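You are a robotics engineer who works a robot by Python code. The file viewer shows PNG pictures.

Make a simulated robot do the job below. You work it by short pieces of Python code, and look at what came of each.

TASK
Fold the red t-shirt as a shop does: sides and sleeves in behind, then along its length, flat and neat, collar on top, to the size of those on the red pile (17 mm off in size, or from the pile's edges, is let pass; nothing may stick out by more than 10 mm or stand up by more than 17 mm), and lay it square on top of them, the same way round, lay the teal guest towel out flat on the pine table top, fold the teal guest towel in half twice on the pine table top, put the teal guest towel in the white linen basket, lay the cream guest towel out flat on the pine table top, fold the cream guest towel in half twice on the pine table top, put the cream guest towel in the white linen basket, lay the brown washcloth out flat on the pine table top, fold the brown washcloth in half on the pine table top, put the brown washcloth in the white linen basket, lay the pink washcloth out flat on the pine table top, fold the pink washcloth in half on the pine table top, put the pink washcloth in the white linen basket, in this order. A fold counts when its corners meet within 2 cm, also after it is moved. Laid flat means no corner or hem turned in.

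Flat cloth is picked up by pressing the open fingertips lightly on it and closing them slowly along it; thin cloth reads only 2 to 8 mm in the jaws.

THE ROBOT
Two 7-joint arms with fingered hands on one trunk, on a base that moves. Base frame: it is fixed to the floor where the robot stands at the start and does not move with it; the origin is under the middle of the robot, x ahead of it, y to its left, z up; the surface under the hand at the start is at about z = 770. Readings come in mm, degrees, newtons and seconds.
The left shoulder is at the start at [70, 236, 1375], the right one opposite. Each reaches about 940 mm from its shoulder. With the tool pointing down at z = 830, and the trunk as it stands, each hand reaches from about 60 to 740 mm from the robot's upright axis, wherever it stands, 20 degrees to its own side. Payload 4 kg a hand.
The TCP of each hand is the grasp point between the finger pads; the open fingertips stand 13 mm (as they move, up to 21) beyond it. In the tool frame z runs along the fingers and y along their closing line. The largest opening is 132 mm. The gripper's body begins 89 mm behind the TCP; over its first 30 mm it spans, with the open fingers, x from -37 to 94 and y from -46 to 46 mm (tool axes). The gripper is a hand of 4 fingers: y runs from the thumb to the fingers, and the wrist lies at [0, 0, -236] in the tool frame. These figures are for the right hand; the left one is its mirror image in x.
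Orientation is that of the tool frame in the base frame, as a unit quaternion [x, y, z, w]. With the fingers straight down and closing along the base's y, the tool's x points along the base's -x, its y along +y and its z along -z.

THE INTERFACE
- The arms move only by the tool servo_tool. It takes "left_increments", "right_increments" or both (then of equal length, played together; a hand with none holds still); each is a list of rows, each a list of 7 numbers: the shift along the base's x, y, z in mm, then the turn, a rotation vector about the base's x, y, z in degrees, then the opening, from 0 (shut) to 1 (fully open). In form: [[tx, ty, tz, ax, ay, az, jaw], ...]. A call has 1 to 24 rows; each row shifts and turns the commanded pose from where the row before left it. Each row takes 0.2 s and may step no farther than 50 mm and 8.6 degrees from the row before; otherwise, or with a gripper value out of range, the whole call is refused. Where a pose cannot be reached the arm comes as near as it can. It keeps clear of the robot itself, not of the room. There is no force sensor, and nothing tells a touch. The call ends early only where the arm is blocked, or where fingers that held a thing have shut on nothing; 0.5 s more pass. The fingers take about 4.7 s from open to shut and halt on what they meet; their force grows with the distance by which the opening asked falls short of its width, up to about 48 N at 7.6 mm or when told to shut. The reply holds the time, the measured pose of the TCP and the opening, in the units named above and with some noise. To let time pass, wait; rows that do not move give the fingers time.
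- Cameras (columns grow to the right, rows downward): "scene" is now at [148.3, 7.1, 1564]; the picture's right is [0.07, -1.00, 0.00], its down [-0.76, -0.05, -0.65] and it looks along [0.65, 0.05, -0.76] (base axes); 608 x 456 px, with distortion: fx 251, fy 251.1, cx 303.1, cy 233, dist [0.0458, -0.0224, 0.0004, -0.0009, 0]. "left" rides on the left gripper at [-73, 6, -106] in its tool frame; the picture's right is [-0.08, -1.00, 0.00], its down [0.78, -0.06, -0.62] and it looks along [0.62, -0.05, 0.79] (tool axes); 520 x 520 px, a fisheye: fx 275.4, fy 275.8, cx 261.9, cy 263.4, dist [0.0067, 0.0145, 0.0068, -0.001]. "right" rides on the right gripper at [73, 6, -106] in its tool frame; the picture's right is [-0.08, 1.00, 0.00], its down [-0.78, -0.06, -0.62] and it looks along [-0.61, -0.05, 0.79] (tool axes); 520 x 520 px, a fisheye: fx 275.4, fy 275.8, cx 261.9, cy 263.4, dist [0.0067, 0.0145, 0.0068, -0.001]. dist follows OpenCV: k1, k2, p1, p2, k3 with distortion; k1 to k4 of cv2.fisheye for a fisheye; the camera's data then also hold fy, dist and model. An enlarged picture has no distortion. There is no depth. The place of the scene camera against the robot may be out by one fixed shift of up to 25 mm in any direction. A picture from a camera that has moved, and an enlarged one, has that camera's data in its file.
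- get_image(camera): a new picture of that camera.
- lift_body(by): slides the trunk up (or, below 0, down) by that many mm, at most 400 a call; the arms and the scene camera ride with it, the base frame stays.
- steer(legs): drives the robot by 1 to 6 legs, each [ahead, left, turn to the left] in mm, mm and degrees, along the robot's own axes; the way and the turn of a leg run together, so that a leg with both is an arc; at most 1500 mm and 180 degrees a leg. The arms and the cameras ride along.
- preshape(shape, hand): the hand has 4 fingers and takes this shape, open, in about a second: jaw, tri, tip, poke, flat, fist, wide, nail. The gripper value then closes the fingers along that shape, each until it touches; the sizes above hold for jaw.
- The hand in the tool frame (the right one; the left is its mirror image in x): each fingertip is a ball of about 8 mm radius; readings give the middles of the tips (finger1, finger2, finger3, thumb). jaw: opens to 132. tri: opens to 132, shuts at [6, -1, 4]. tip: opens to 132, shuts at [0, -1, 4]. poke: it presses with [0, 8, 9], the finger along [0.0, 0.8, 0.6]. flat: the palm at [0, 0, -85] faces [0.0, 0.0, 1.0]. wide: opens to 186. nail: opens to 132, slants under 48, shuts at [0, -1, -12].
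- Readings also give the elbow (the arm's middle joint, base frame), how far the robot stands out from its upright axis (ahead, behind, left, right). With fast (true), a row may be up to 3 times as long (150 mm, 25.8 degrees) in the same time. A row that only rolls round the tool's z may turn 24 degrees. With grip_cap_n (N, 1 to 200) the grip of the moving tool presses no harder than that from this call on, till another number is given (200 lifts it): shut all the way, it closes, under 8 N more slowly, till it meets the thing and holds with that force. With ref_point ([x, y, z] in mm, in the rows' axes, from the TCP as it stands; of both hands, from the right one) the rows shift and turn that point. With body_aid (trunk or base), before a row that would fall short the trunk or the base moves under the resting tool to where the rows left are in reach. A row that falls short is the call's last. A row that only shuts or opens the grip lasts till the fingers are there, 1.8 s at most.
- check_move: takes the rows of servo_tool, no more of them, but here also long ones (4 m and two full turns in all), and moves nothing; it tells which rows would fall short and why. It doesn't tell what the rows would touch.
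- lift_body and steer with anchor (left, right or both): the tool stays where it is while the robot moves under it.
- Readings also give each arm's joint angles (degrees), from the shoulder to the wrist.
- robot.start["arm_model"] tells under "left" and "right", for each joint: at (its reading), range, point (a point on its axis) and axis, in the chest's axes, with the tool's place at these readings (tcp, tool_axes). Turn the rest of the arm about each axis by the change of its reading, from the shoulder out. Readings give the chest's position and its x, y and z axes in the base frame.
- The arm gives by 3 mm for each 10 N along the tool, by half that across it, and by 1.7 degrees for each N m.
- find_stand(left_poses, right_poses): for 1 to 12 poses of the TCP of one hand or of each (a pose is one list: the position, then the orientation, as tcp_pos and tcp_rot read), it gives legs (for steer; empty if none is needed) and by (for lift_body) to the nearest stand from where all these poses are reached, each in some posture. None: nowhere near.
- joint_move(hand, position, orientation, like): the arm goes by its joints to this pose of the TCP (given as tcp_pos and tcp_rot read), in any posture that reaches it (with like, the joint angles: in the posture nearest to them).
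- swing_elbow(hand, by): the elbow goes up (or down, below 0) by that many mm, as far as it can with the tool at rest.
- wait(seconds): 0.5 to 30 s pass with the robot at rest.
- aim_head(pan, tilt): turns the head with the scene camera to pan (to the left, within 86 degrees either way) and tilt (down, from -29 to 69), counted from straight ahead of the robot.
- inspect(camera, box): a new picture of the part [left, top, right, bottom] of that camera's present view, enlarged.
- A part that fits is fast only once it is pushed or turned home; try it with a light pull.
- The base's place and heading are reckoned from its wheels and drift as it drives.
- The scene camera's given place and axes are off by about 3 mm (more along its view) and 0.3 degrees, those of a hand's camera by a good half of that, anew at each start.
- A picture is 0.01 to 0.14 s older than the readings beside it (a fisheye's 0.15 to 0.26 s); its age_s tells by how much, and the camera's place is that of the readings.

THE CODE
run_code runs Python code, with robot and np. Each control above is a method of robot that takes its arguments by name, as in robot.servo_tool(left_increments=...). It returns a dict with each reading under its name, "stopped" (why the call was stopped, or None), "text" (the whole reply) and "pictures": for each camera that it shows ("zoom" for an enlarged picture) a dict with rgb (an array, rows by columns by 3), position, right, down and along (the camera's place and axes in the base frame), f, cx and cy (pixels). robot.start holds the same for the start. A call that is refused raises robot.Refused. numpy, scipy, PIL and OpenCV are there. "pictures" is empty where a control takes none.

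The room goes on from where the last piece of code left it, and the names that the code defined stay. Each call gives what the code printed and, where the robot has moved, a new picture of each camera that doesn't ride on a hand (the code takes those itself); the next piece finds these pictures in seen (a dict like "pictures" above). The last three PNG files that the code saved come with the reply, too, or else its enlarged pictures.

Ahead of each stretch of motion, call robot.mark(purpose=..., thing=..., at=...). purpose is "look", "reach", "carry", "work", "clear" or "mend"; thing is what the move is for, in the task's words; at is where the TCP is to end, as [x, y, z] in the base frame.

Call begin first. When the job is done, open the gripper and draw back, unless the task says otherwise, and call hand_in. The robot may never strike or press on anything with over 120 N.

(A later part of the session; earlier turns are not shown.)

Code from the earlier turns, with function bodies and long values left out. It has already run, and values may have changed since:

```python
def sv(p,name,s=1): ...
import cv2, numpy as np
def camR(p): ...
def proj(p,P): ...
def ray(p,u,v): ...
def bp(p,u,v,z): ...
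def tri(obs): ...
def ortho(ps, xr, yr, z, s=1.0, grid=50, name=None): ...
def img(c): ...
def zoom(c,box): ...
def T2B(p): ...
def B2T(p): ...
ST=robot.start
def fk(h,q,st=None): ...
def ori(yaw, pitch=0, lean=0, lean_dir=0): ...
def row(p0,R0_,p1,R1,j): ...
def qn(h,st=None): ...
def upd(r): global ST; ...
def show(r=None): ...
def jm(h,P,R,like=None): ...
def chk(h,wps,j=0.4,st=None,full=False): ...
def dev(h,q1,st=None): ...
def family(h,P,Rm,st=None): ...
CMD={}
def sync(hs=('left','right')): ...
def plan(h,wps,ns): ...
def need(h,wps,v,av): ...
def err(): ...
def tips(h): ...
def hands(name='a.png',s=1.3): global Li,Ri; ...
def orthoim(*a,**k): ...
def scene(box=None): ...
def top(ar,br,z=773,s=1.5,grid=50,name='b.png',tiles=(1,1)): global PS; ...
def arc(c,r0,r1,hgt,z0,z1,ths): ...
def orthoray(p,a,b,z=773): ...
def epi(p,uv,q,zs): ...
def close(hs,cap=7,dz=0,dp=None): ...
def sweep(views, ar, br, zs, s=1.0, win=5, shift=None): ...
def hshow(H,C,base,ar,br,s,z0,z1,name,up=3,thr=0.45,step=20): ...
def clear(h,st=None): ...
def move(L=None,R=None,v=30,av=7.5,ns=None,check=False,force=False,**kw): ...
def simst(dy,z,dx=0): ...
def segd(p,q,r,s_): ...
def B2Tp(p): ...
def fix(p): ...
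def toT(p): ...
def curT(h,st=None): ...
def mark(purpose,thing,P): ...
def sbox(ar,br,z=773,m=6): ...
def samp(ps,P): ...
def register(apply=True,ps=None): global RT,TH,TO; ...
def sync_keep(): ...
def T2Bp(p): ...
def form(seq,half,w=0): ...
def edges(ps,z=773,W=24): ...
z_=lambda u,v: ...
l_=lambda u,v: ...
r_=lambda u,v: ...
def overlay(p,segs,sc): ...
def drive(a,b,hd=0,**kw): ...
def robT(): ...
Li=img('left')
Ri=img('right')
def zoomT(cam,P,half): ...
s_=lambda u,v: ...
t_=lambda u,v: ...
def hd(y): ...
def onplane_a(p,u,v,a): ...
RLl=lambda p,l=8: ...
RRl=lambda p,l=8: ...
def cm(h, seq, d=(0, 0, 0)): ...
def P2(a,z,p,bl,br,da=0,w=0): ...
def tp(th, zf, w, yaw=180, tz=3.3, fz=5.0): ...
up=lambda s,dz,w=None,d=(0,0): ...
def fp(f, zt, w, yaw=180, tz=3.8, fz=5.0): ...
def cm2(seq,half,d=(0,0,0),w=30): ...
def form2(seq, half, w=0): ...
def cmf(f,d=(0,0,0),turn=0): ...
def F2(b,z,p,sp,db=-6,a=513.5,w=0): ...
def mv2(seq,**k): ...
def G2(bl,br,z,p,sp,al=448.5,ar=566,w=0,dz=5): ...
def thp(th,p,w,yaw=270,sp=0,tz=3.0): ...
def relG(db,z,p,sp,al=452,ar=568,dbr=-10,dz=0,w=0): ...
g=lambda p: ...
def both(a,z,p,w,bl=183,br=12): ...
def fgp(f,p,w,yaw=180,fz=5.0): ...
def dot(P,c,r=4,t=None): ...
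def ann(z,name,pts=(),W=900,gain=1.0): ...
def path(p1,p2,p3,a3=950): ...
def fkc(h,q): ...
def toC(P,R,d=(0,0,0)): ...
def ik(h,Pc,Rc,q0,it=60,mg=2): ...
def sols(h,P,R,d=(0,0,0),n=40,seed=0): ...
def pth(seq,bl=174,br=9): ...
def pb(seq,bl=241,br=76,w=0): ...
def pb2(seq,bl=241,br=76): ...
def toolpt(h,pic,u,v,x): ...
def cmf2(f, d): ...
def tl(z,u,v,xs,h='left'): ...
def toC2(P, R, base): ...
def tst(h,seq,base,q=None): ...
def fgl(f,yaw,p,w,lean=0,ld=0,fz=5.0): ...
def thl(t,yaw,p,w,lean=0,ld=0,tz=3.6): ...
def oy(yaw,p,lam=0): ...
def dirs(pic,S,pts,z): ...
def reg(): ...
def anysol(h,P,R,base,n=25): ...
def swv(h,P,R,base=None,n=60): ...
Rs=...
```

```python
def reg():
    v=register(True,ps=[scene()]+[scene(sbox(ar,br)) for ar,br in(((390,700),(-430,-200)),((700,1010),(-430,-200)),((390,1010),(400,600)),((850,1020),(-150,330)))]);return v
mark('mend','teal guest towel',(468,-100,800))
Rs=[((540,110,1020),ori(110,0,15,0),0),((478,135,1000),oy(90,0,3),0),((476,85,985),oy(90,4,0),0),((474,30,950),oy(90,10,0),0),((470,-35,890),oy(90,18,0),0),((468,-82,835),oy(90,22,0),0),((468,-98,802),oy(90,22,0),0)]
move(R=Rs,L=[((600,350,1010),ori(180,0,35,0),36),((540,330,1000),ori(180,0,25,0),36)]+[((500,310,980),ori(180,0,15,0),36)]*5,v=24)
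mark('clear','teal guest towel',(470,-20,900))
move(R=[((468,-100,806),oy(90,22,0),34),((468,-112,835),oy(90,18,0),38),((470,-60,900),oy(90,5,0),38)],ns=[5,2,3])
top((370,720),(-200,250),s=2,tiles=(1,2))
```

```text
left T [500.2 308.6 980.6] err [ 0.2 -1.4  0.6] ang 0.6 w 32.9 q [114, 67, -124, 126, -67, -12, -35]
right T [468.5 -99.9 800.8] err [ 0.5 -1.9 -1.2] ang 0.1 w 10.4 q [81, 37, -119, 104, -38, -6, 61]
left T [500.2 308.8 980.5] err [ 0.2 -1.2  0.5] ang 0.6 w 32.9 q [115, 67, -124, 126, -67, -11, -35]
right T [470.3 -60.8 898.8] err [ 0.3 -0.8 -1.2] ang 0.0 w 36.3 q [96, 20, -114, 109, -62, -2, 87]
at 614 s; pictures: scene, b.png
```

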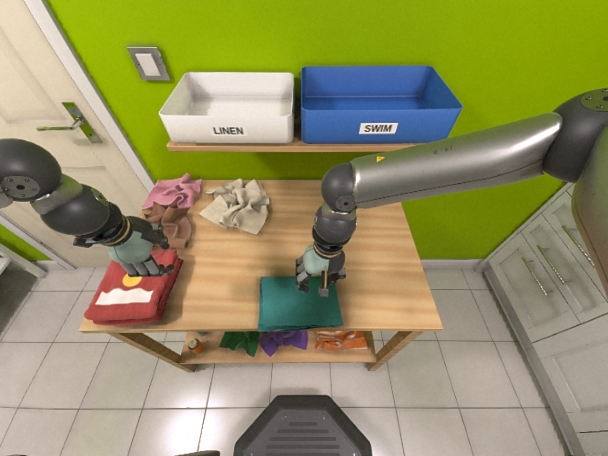

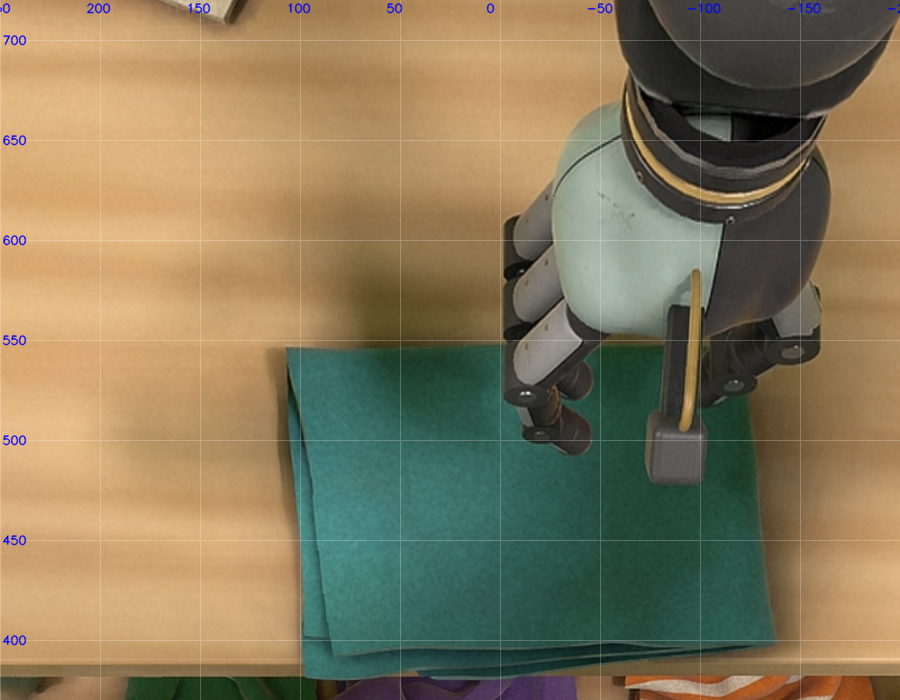

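```python
mark('reach','teal guest towel',(432,54,795))
move(R=[((440,30,850),oy(90,0,0),36),((432,54,810),oy(90,0,0),36),((432,54,794.5),oy(90,1,0),36)],ns=[4,2,2])
print(tips('right'))
close(['right'],dz=1)
t=np.array(ST['right_fingertips']);print('gap',t[1,1]-t[3,1]-16)
move(R=[((432,50,835),oy(90,0,0),0)],v=14)
z3=scene(sbox((370,560),(-60,130),800,6));ann(z3,'c.png',[],800,1.3);sv(img('right'),'a.png',1.2)
```

```text
left T [499.9 308.8 980.6] err [-0.1 -1.2  0.6] ang 0.6 w 32.9 q [114, 67, -124, 126, -67, -12, -35]
right T [431.6  53.4 794.8] err [-0.4 -0.6  0.3] ang 0.3 w 34.4 q [82, -5, -118, 88, -61, -7, 92]
[[408.5  80.2 788.7]
 [431.7  78.7 789.7]
 [454.7  77.9 790.4]
 [431.   26.3 789.9]]
left T [500.2 309.  980.5] err [ 0.2 -1.   0.5] ang 0.6 w 32.9 q [114, 67, -124, 126, -67, -12, -35]
right T [431.9  53.3 795. ] err [-0.1 -0.7 -0.5] ang 0.4 w 24.4 q [82, -5, -118, 88, -61, -7, 92]
right w 23.7 [[23.2, 16.7, 3.7], [0.3, 18.8, 5.1], [-23.5, 19.3, 5.4], [0.3, -16.5, 1.8]]
gap 19.299999999999997
STOPPED stopped in row 3 (right hand): the held thing left the tool; the commanded pose is now the measured one
left T [500.4 309.  980.5] err [ 0.4 -1.   0.5] ang 0.6 w 32.9 q [114, 67, -124, 126, -67, -12, -35]
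right T [432.   49.4 833.8] err [-0.  -0.6 -1.2] ang 0.2 w 8.9 q [86, -3, -115, 92, -65, -5, 95]
at 620 s; pictures: scene, c.png, a.png
```

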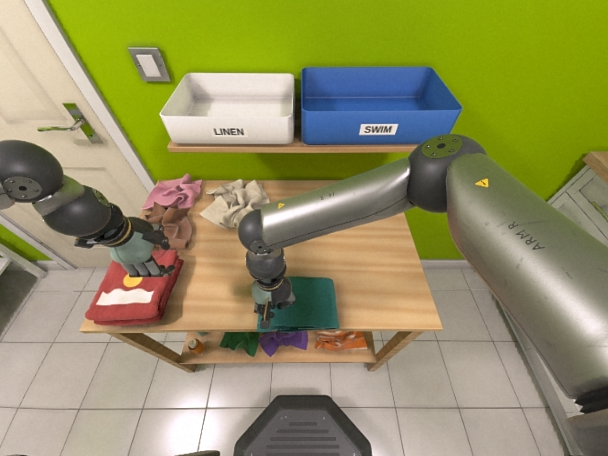

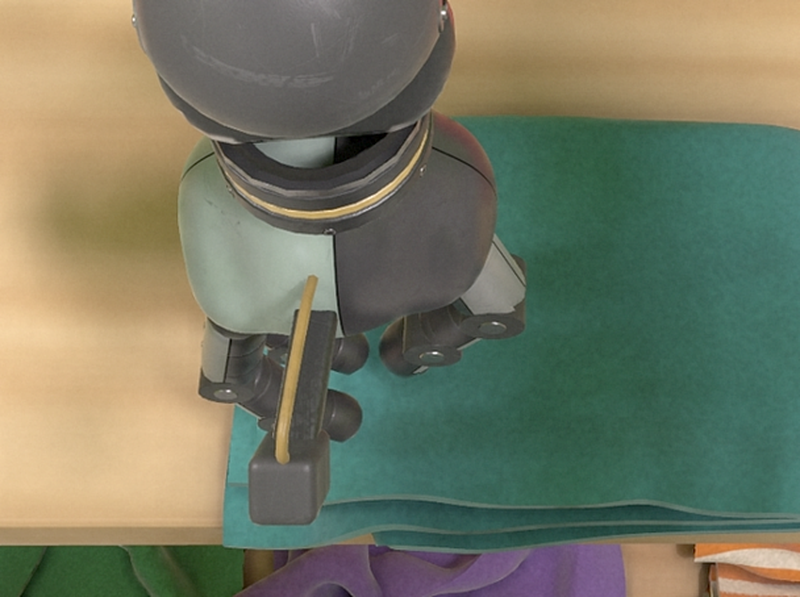

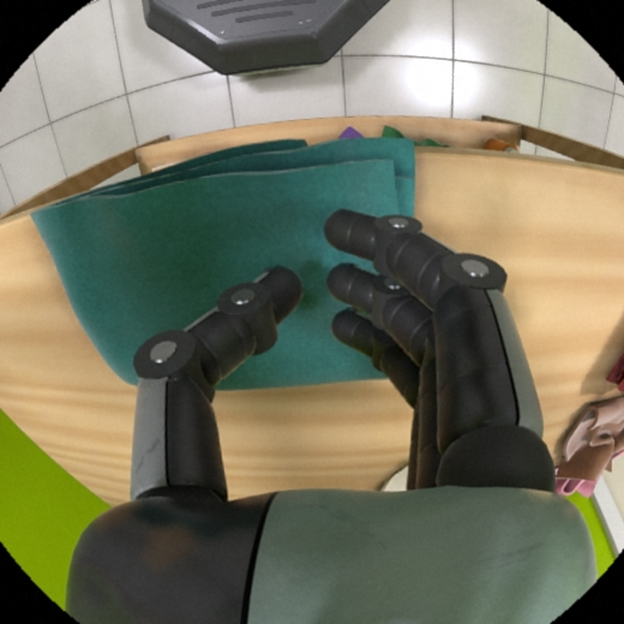

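```python
top((360,580),(-20,160),z=785,s=4,grid=20,tiles=(1,1))
zl=zoomT('left',(480,90,785),50);ann(zl,'a.png',[],800,1.4)
```

```text
at 620 s; pictures: b.png, a.png
```

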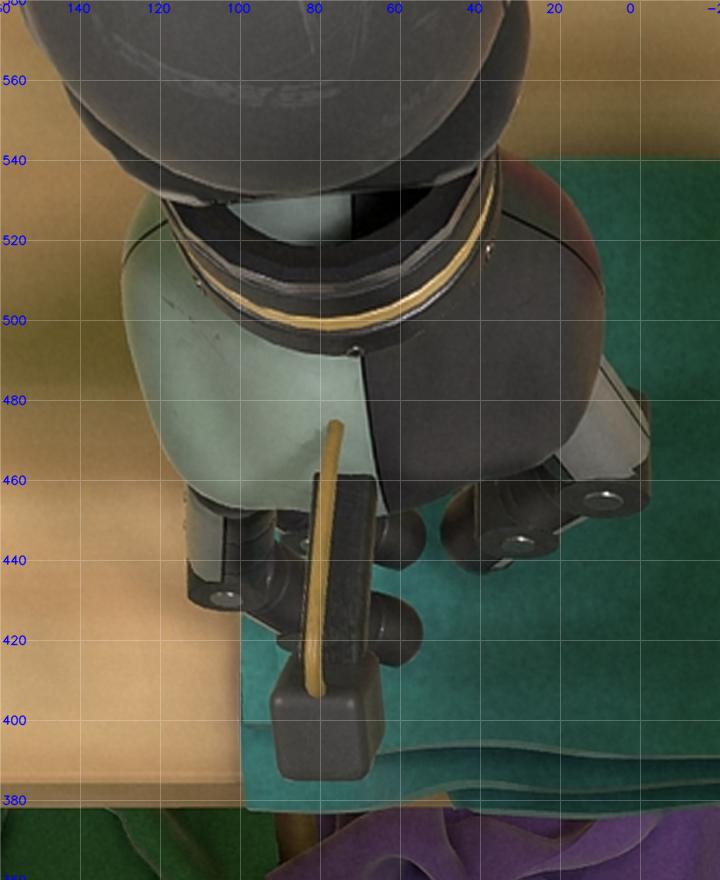

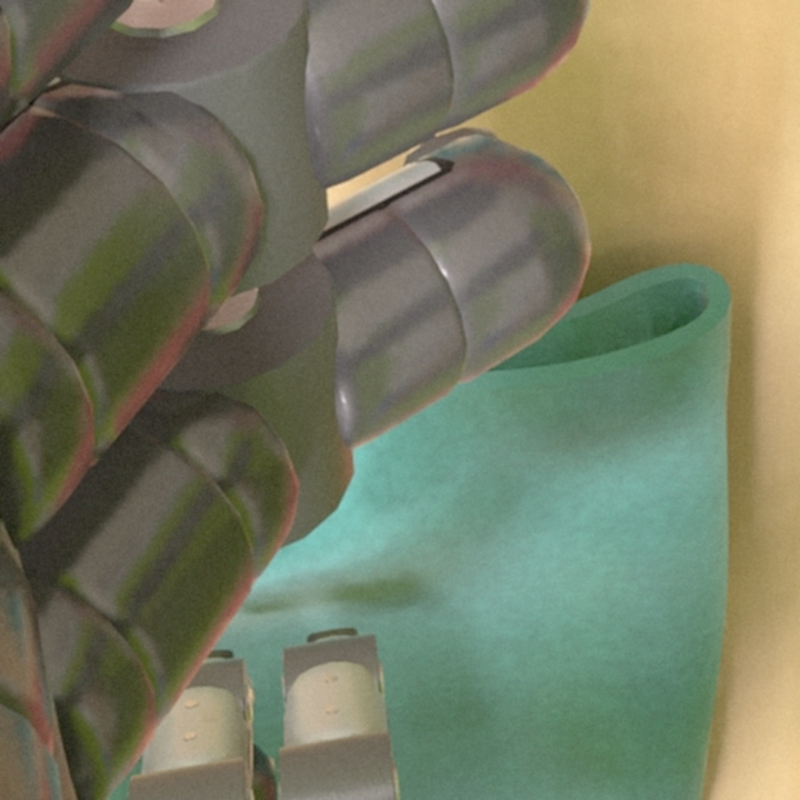

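```python
mark('reach','teal guest towel',(492,85,790))
sync(['right'])
G=fp((492,114,780),789.5,40,90)
move(R=[up(G,32,w=34),up(G,10),G],ns=[5,2,2]);print(tips('right'))
close(['right'],dp={'right':-G[1][:,1]*13})
t=np.array(ST['right_fingertips']);print('gap',t[1,1]-t[3,1]-16)
P=CMD['right'][0]
move(R=[(P+[0,-6,45],oy(90,0,0),0)],v=14)
z3=scene(sbox((370,580),(-60,150),800,6));ann(z3,'c.png',[],800,1.3);sv(img('right'),'a.png',1.2)
```

```text
left T [500.  309.  980.6] err [ 0.  -1.   0.6] ang 0.6 w 32.9 q [114, 67, -124, 126, -67, -12, -34]
right T [491.7  88.3 789.7] err [-0.3  1.3  0.7] ang 0.0 w 39.2 q [80, -22, -123, 56, -69, 6, 81]
[[468.3 115.9 780. ]
 [491.6 115.3 779.3]
 [514.6 116.  780.6]
 [491.1  58.8 790.8]]
left T [500.2 309.  980.4] err [ 0.2 -1.   0.4] ang 0.6 w 32.9 q [114, 67, -124, 126, -67, -12, -34]
right T [492.1  75.6 791.6] err [0.1 1.5 0.7] ang 0.0 w 13.7 q [80, -19, -122, 59, -69, 5, 82]
right w 13.3 [[22.3, 10.8, 4.0], [0.3, 13.2, 5.0], [-23.8, 10.1, 3.9], [0.4, -14.3, 1.6]]
gap 11.5
left T [500.3 308.8 980.5] err [ 0.3 -1.2  0.5] ang 0.6 w 32.9 q [114, 67, -124, 126, -67, -12, -34]
right T [492.3  66.5 835.4] err [ 0.3 -1.6 -0.5] ang 0.0 w 12.6 q [86, -7, -116, 78, -64, 2, 86]
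at 627 s; pictures: scene, c.png, a.png
```

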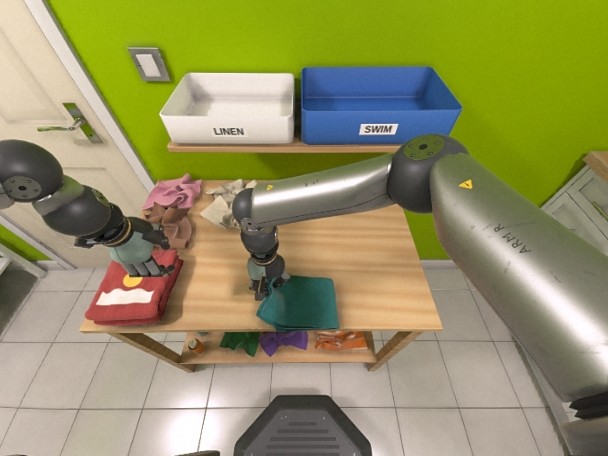

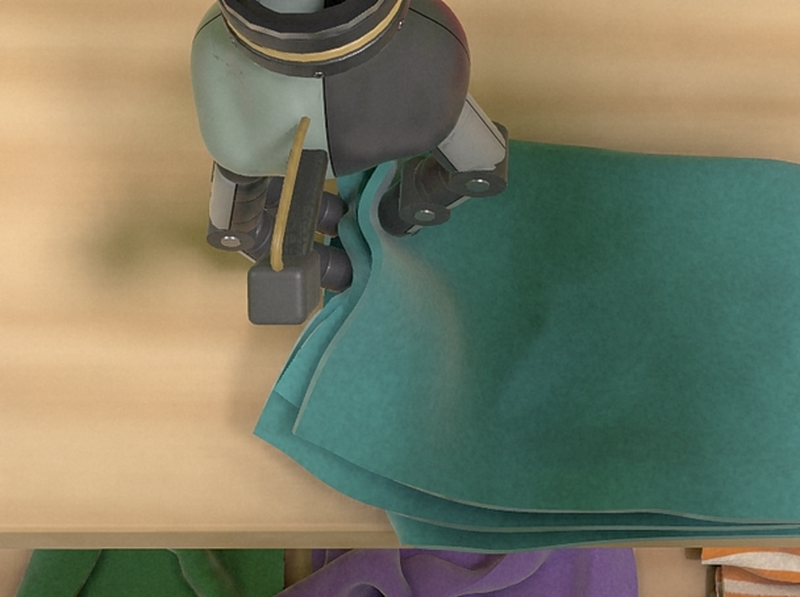

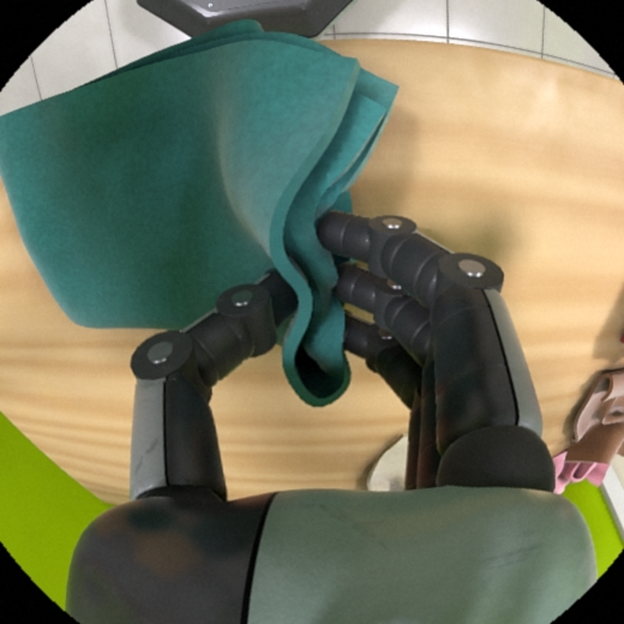

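```python
zl=zoomT('left',(470,85,815),55);ann(zl,'a.png',[],800,1.6)
zr=toT(zoom('right',[215,130,335,350]));ann(zr,'b.png',[],500,1.7)
z3=scene(sbox((410,540),(40,130),820,4));ann(z3,'c.png',[],700,1.7)
```

```text
at 627 s; pictures: a.png, b.png, c.png
```

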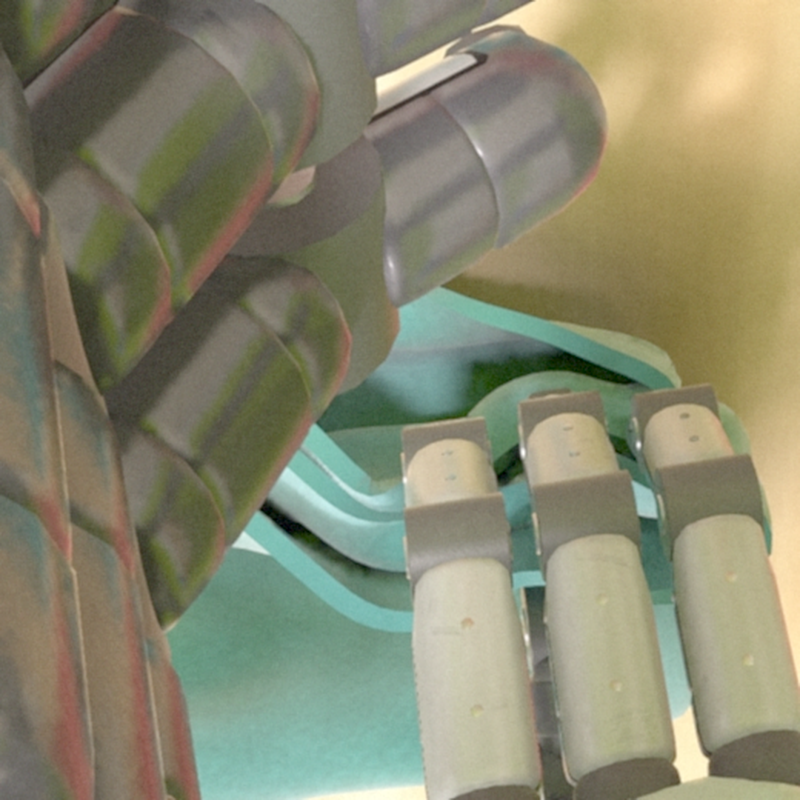

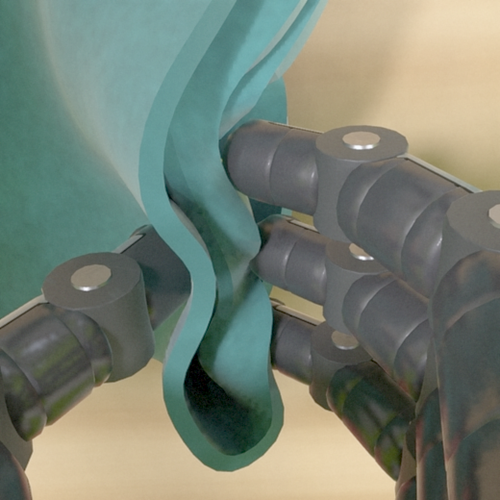

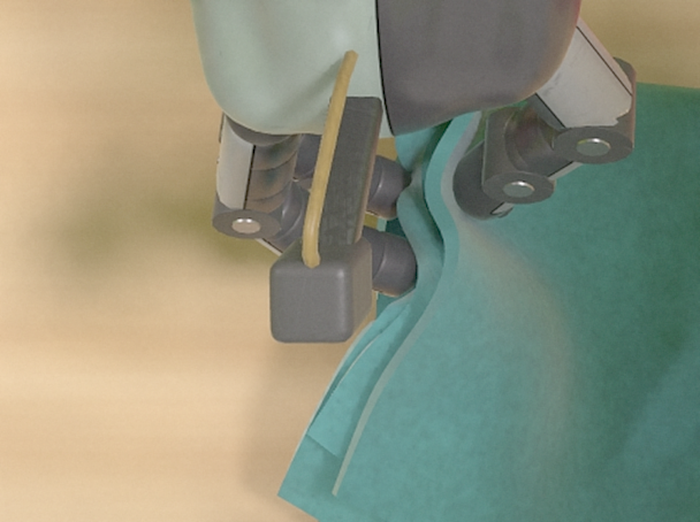

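```python
mark('mend','teal guest towel',(490,-120,960))
move(R=[((490,20,890),oy(90,0,0),0),((488,-50,940),oy(90,5,0),0),((486,-120,965),oy(90,10,0),0)],v=22)
t=np.array(ST['right_fingertips']);print('gap',t[1,1]-t[3,1]-16)
z3=scene(sbox((370,600),(-220,150),850,16));ann(z3,'c.png',[],900,1.3);hands('a.png',1.1)
```

```text
left T [500.5 308.9 980.3] err [ 0.5 -1.1  0.3] ang 0.6 w 32.9 q [114, 67, -124, 126, -67, -11, -35]
right T [ 486.3 -121.1  964.4] err [ 0.3 -1.1 -0.6] ang 0.3 w 12.2 q [101, 35, -110, 115, -64, 4, 79]
gap 10.5
at 632 s; pictures: scene, c.png, a.png
```

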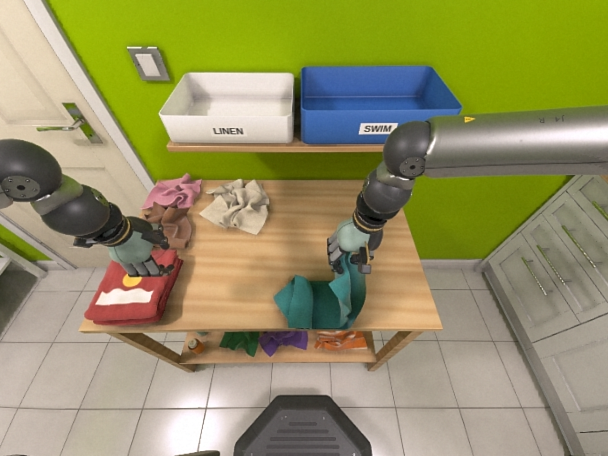

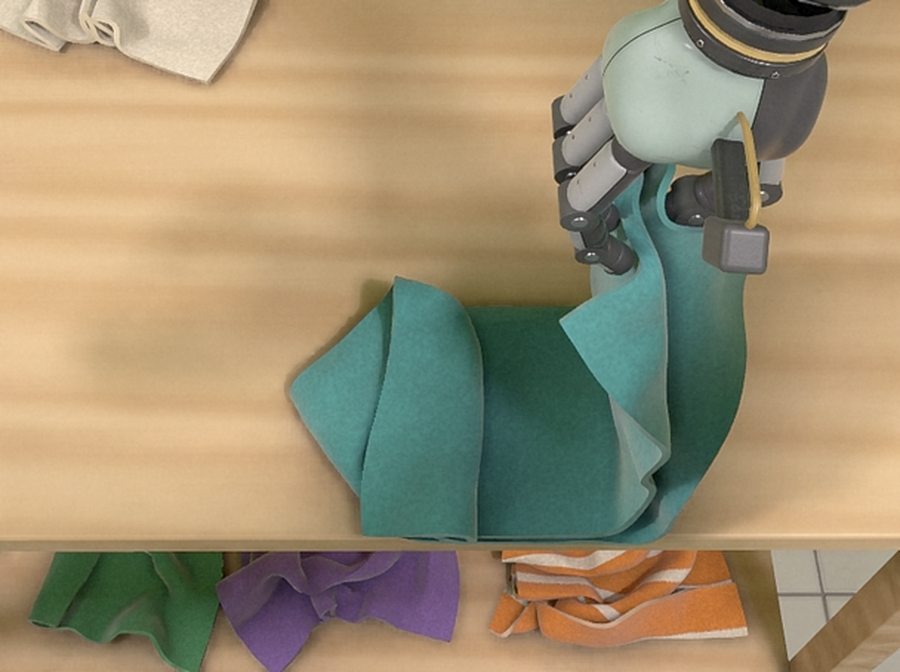

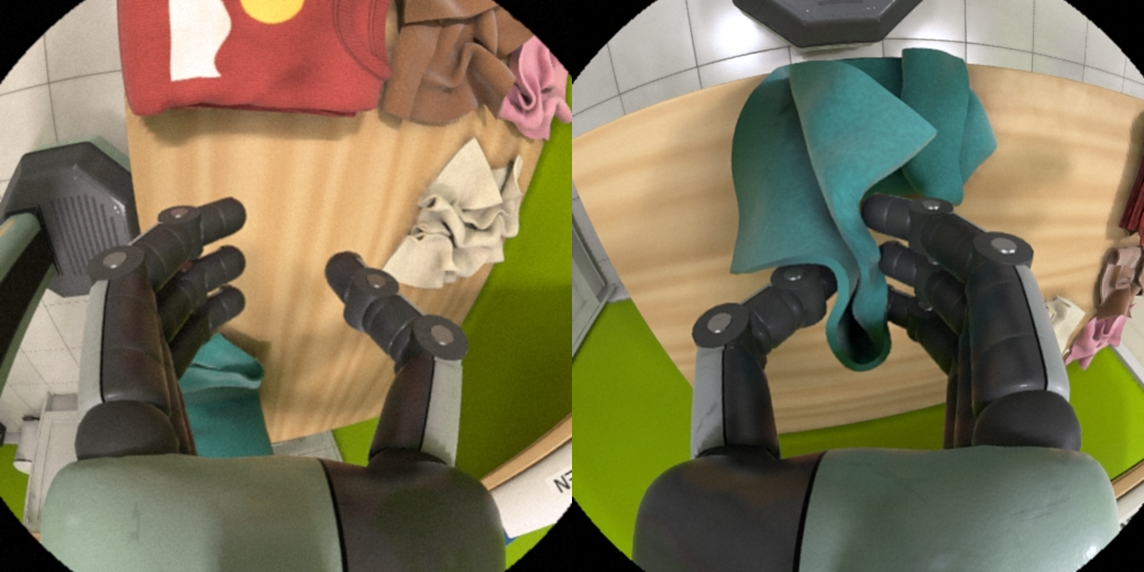

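```python
move(R=[((488,-210,935),oy(90,18,0),0),((492,-290,865),oy(90,25,0),0),((495,-335,802),oy(90,28,0),0)],v=26)
mark('clear','teal guest towel',(470,-330,900))
move(R=[((495,-338,806),oy(90,28,0),30),((495,-358,830),oy(90,22,0),36),((480,-350,900),oy(120,0,0),36)],ns=[5,2,4])
top((360,720),(-420,150),s=1.8,tiles=(1,2));hands('a.png',1.1)
```

```text
left T [500.5 307.8 980.5] err [ 0.5 -2.2  0.5] ang 0.5 w 32.9 q [114, 67, -124, 125, -66, -12, -35]
right T [ 496.  -335.4  801.1] err [ 1.  -0.4 -0.9] ang 0.3 w 12.2 q [81, 61, -120, 90, -38, 20, 30]
Traceback (most recent call last):
  File "code256", line 3, in <module>
    move(R=[((495,-338,806),oy(90,28,0),30),((495,-358,830),oy(90,22,0),36),((480,-350,900),oy(120,0,0),36)],ns=[5,2,4])
    ~~~~^^^^^^^^^^^^^^^^^^^^^^^^^^^^^^^^^^^^^^^^^^^^^^^^^^^^^^^^^^^^^^^^^^^^^^^^^^^^^^^^^^^^^^^^^^^^^^^^^^^^^^^^^^^^^^^^
  File "code63", line 18, in move
    r=_move(L=L,R=R,ns=ns,**kw)
  File "code17", line 37, in move
    r=upd(robot.servo_tool(**a,**kw))
          ~~~~~~~~~~~~~~~~^^^^^^^^^^
Refused: row 8 steps farther than a row can; nothing moved
at 636 s; pictures: scene
```

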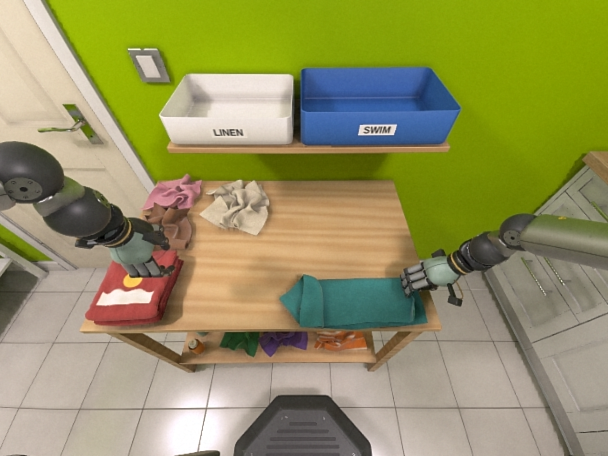

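```python
CMD['right']=[np.array([495,-335,802.]),oy(90,28,0),0]
mark('clear','teal guest towel',(470,-330,900))
move(R=[((495,-338,806),oy(90,28,0),30),((495,-358,830),oy(90,22,0),36),((480,-345,905),oy(130,0,0),36)],ns=[5,2,7])
top((360,720),(-420,150),s=1.8,tiles=(1,2));hands('a.png',1.1)
```

```text
left T [500.4 307.9 980.6] err [ 0.4 -2.1  0.6] ang 0.5 w 32.9 q [114, 67, -124, 126, -67, -11, -35]
right T [ 481.2 -345.   904.7] err [ 1.2  0.  -0.3] ang 0.2 w 35.1 q [102, 57, -123, 112, -66, -2, 12]
at 639 s; pictures: scene, b.png, a.png
```

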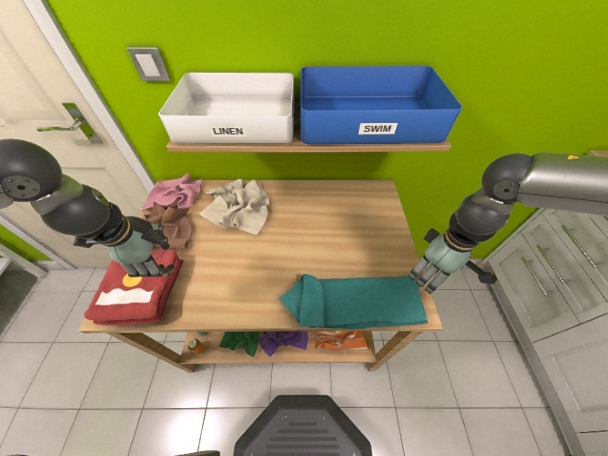

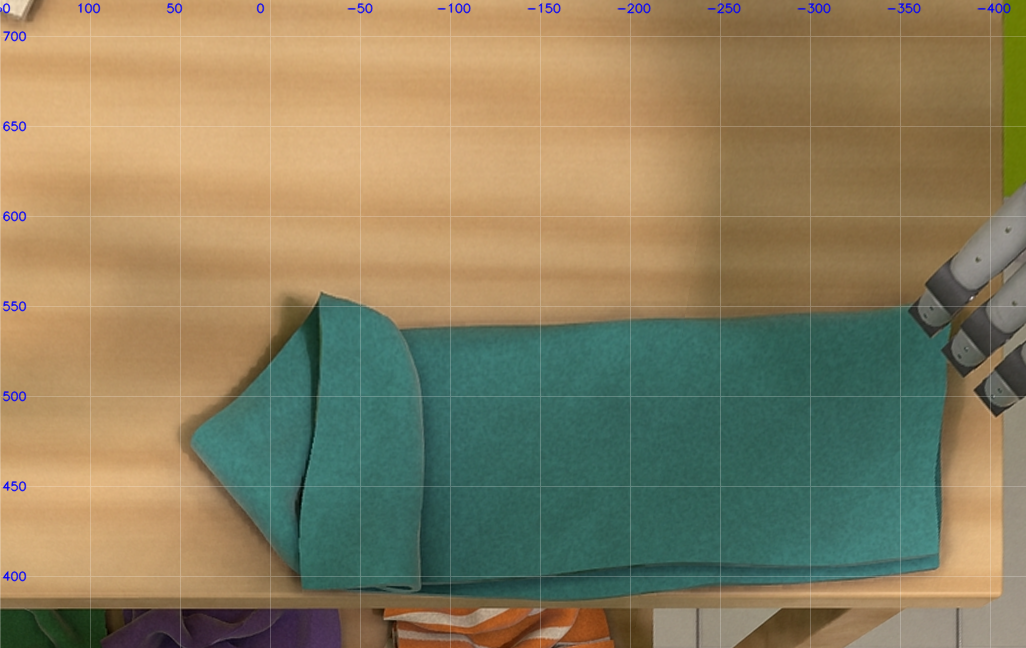

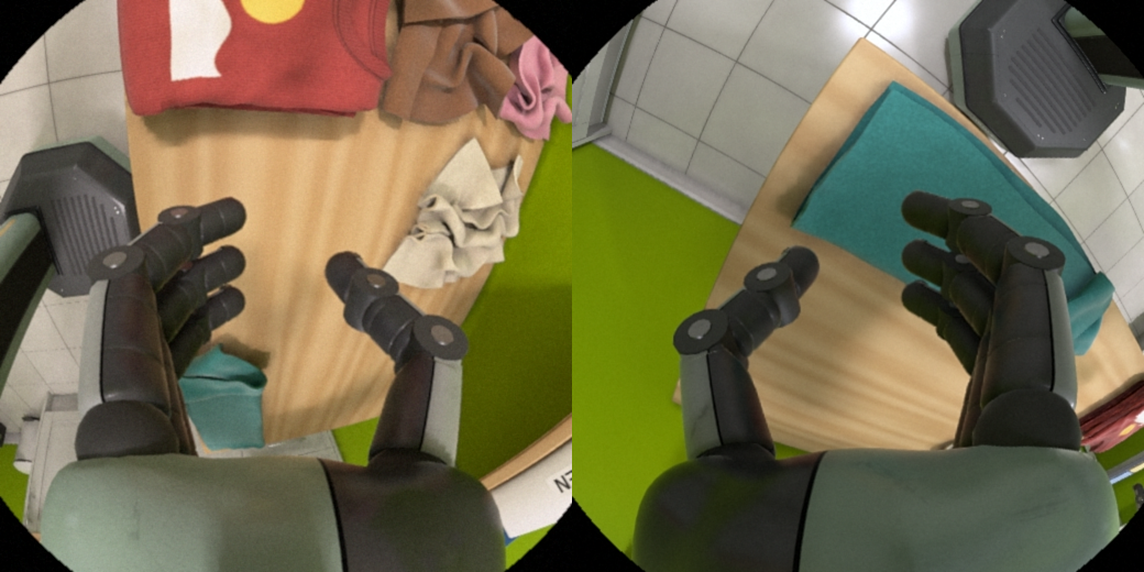

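```python
mark('reach','teal guest towel',(420,-42,850))
drive(20,-110,0,anchor='right');reg()
move(L=[((450,60,920),ori(180,0,8,0),36),((415,-45,860),ori(180,-8),36)],R=[((455,-345,880),ori(160,0),36),((430,-345,845),ori(180,-4),36)],v=30)
hands('a.png')
z3=scene(sbox((375,470),(-110,60),790,4));S3c=ann(z3,'c.png',[],1000,1.4)
zl=zoomT('left',(405,-35,790),55);Sl=ann(zl,'b.png',[],800,1.4)
```

```text
leg [ -5.5 -90.5   0.3] stopped None now [  19.8 -116.3    0.3]
edges {'R': 40, 'L': 3, 'F': 70} da,db,mrad,dw [-0.5 -0.9  3.5 -0.8] mad 0.37
left T [415.1 -45.  859.1] err [ 0.1 -0.  -0.9] ang 0.2 w 32.9 q [91, 16, -119, 118, -65, -20, 9]
right T [ 430.5 -345.6  845.1] err [ 0.5 -0.6  0.1] ang 0.1 w 35.1 q [92, 48, -124, 120, -59, -18, -22]
at 645 s; pictures: scene, a.png, c.png, b.png
```

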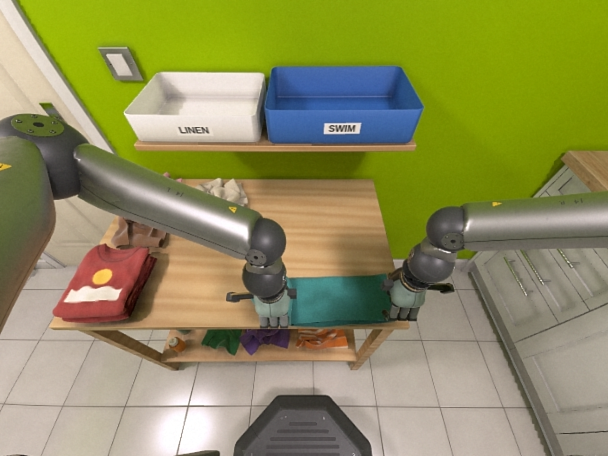

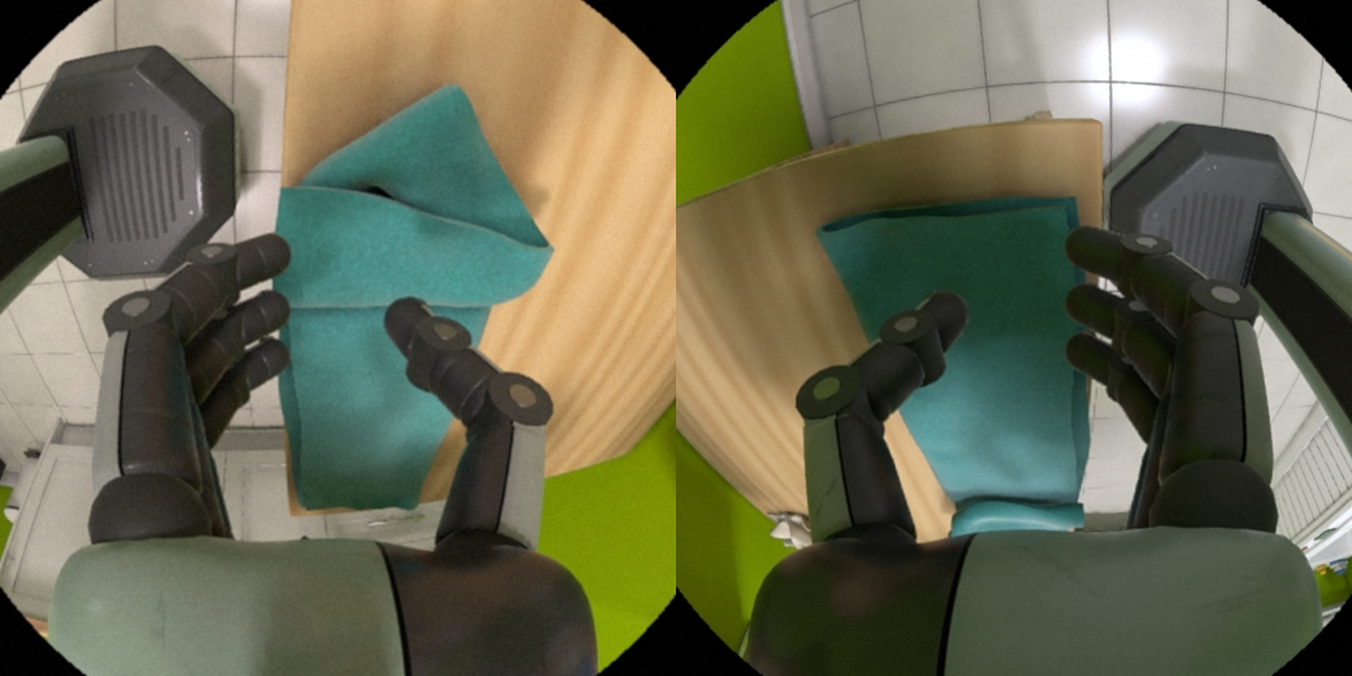

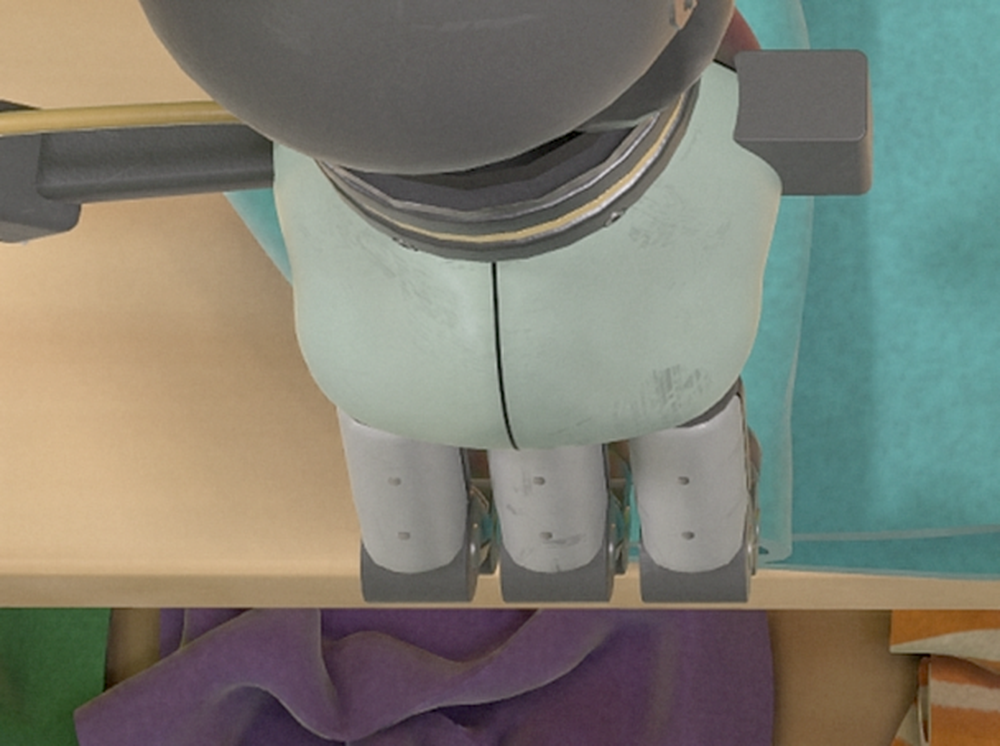

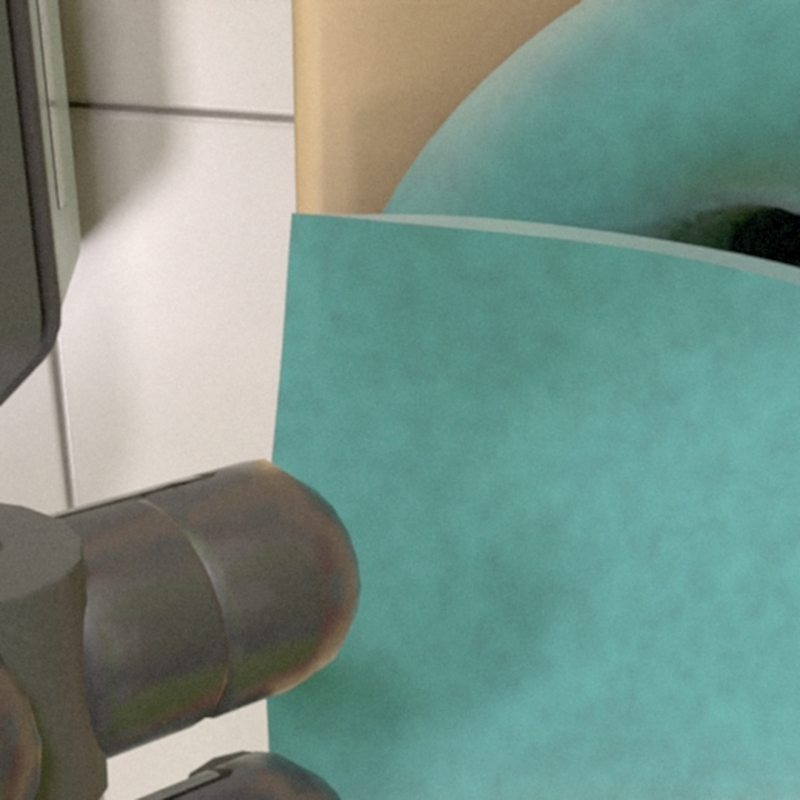

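```python
Lt=toT(Li);Rt=toT(Ri)
print('L2a corner',tri([orthoray(PS[0],393,-17.5),(zl,291/Sl,213/Sl)]))
print('flap fold near end',tri([orthoray(PS[0],393,-82),(Rt,(1082-676)/1.3,505/1.3)]))
zr=zoomT('right',(410,-355,782),40);Sr=ann(zr,'b.png',[],700,1.4)
sv(np.hstack([orthoim(Lt,(370,480),(-120,20),795,4,grid=20),orthoim(Rt,(370,480),(-400,-280),781,4,grid=20)]),'a.png')
zz=zoomT('right',(392,-60,790),22);ann(zz,'c.png',[],700,1.4)
```

```text
L2a corner (array([392.3, -17.5, 775.1]), array([0., 0.]))
flap fold near end (array([388.3, -80.8, 787.7]), array([0.1, 0.1]))
at 645 s; pictures: b.png, a.png, c.png
```

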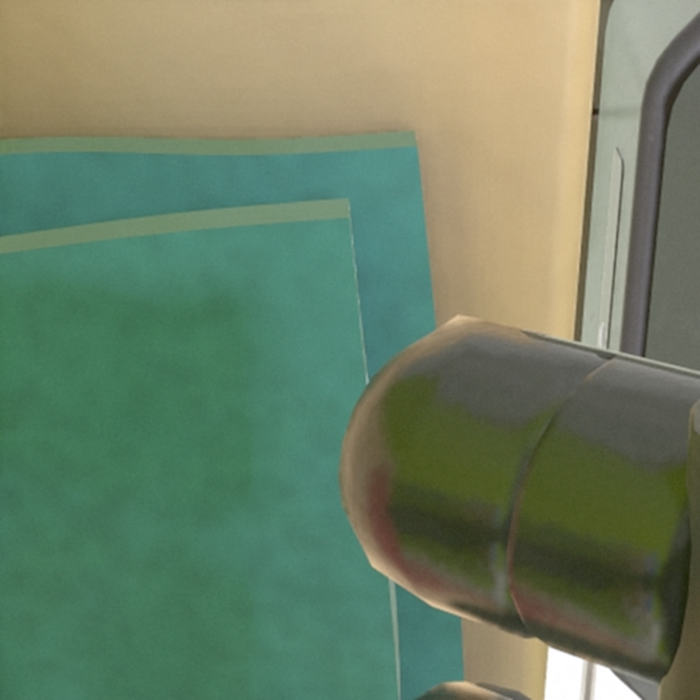

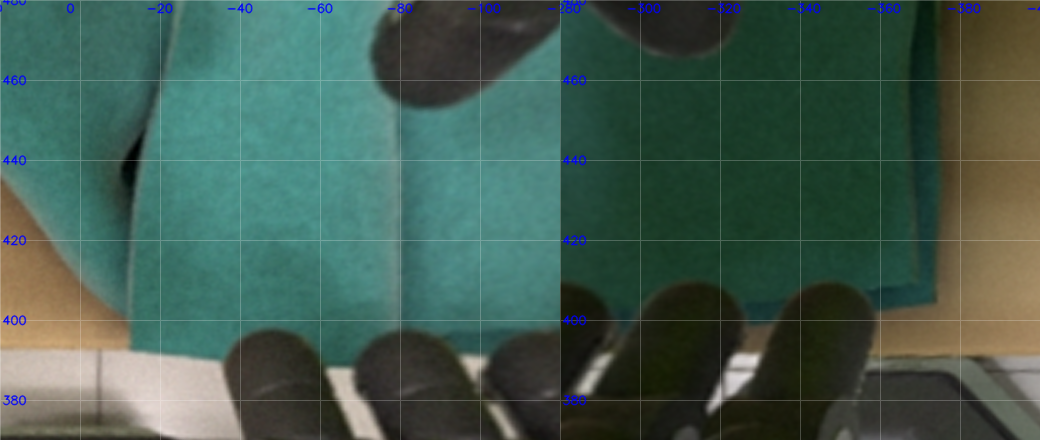

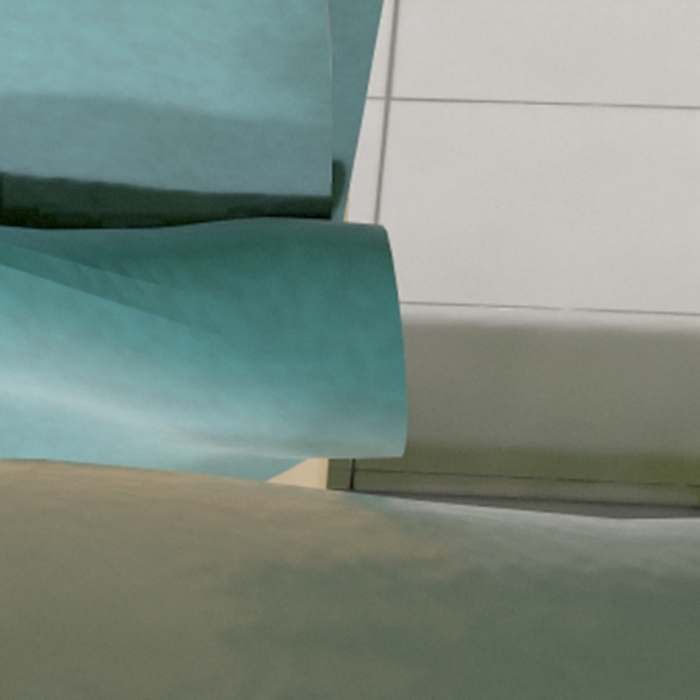

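```python
GL=fp((379,-34,793),798,36,180);GR=fp((400,-343,786),784,36,180)
move(L=[up(GL,16)],R=[up(GR,14)],v=16)
zl1=zl;zl2=zoomT('left',(400,-25,788),55);Sl2=ann(zl2,'a.png',[],800,1.4)
zr2=zoomT('right',(410,-360,782),50);Sr2=ann(zr2,'b.png',[],800,1.4);print(tips('left'),tips('right'))
```

```text
left T [405.2 -33.  815. ] err [ 0.6  1.  -0.9] ang 0.3 w 32.9 q [86, 18, -121, 114, -61, -21, 3]
right T [ 426.6 -344.5  802.7] err [ 0.3 -1.5 -0.7] ang 0.3 w 35.1 q [87, 44, -124, 110, -57, -11, -26]
[[380.4  -9.6 807.5]
 [379.8 -33.6 807.2]
 [380.4 -56.5 807.2]
 [432.2 -32.9 812.1]] [[ 399.7 -367.6  799.1]
 [ 400.2 -344.2  798.1]
 [ 400.  -321.4  799.3]
 [ 454.7 -344.8  797. ]]
at 646 s; pictures: scene, a.png, b.png
```

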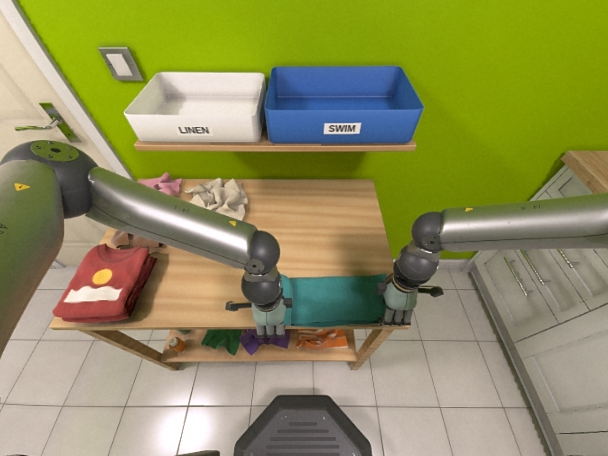

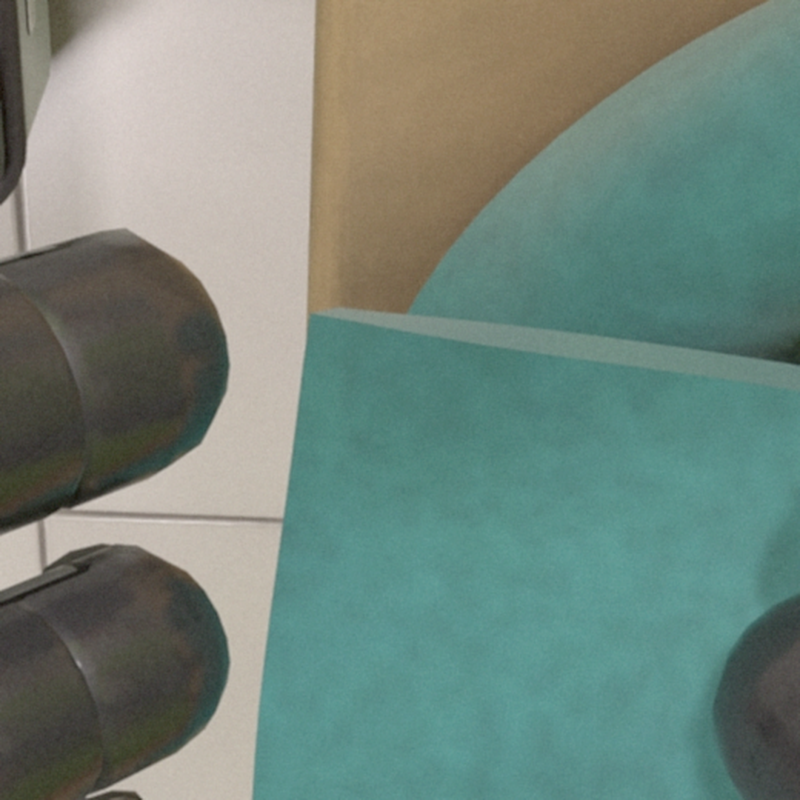

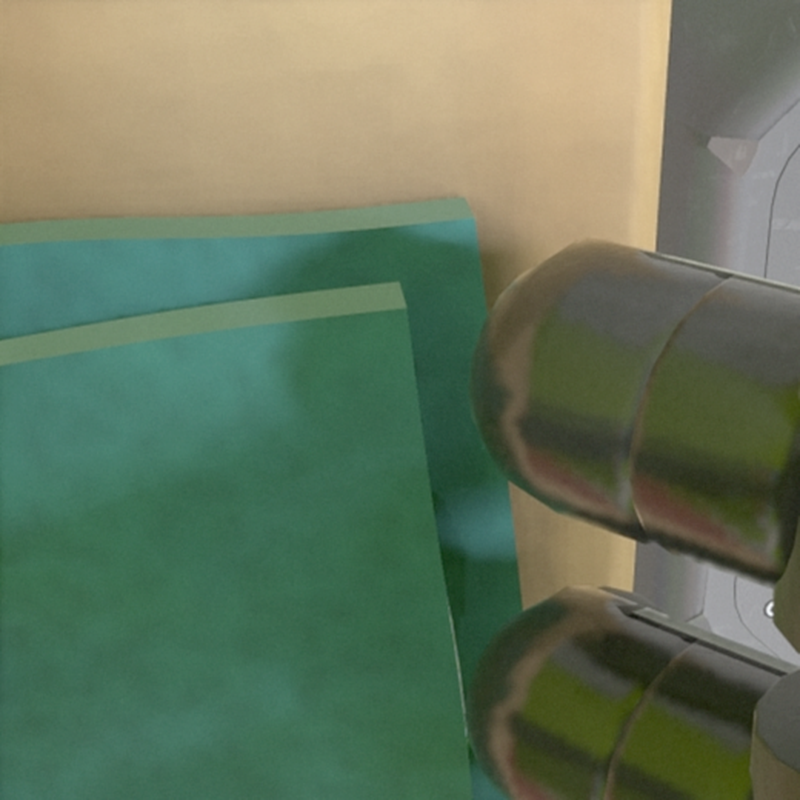

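```python
print('L2a',tri([(zl1,291/Sl,213/Sl),(zl2,310/Sl2,314/Sl2)]))
print('L2b',tri([(zr,350/Sr,217/Sr),(zr2,406/Sr2,307/Sr2)]))
print('L1b',tri([(zr,416/Sr,147/Sr),(zr2,474/Sr2,218/Sr2)]))
print('table edge L',bp(zl2,313/Sl2,150/Sl2,771),'R',bp(zr2,665/Sr2,100/Sr2,771))
for z in(783,788,793): print(z,bp(zl2,310/Sl2,314/Sl2,z),bp(zl2,258/Sl2,740/Sl2,z))
```

```text
L2a (array([392.4, -12.1, 797.6]), array([0.2, 0.2]))
L2b (array([ 408.5, -367.3,  779.4]), array([0.2, 0.2]))
L1b (array([ 403.1, -370.9,  774. ]), array([0.2, 0.2]))
table edge L [392.4  -9.6 771. ] R [ 389.6 -376.7  771. ]
783 [392.3 -18.2 783. ] [388.5 -58.8 783. ]
788 [392.3 -16.1 788. ] [388.6 -55.3 788. ]
793 [392.2 -14.  793. ] [388.7 -51.7 793. ]
at 646 s; pictures: none, as the robot has not moved
```

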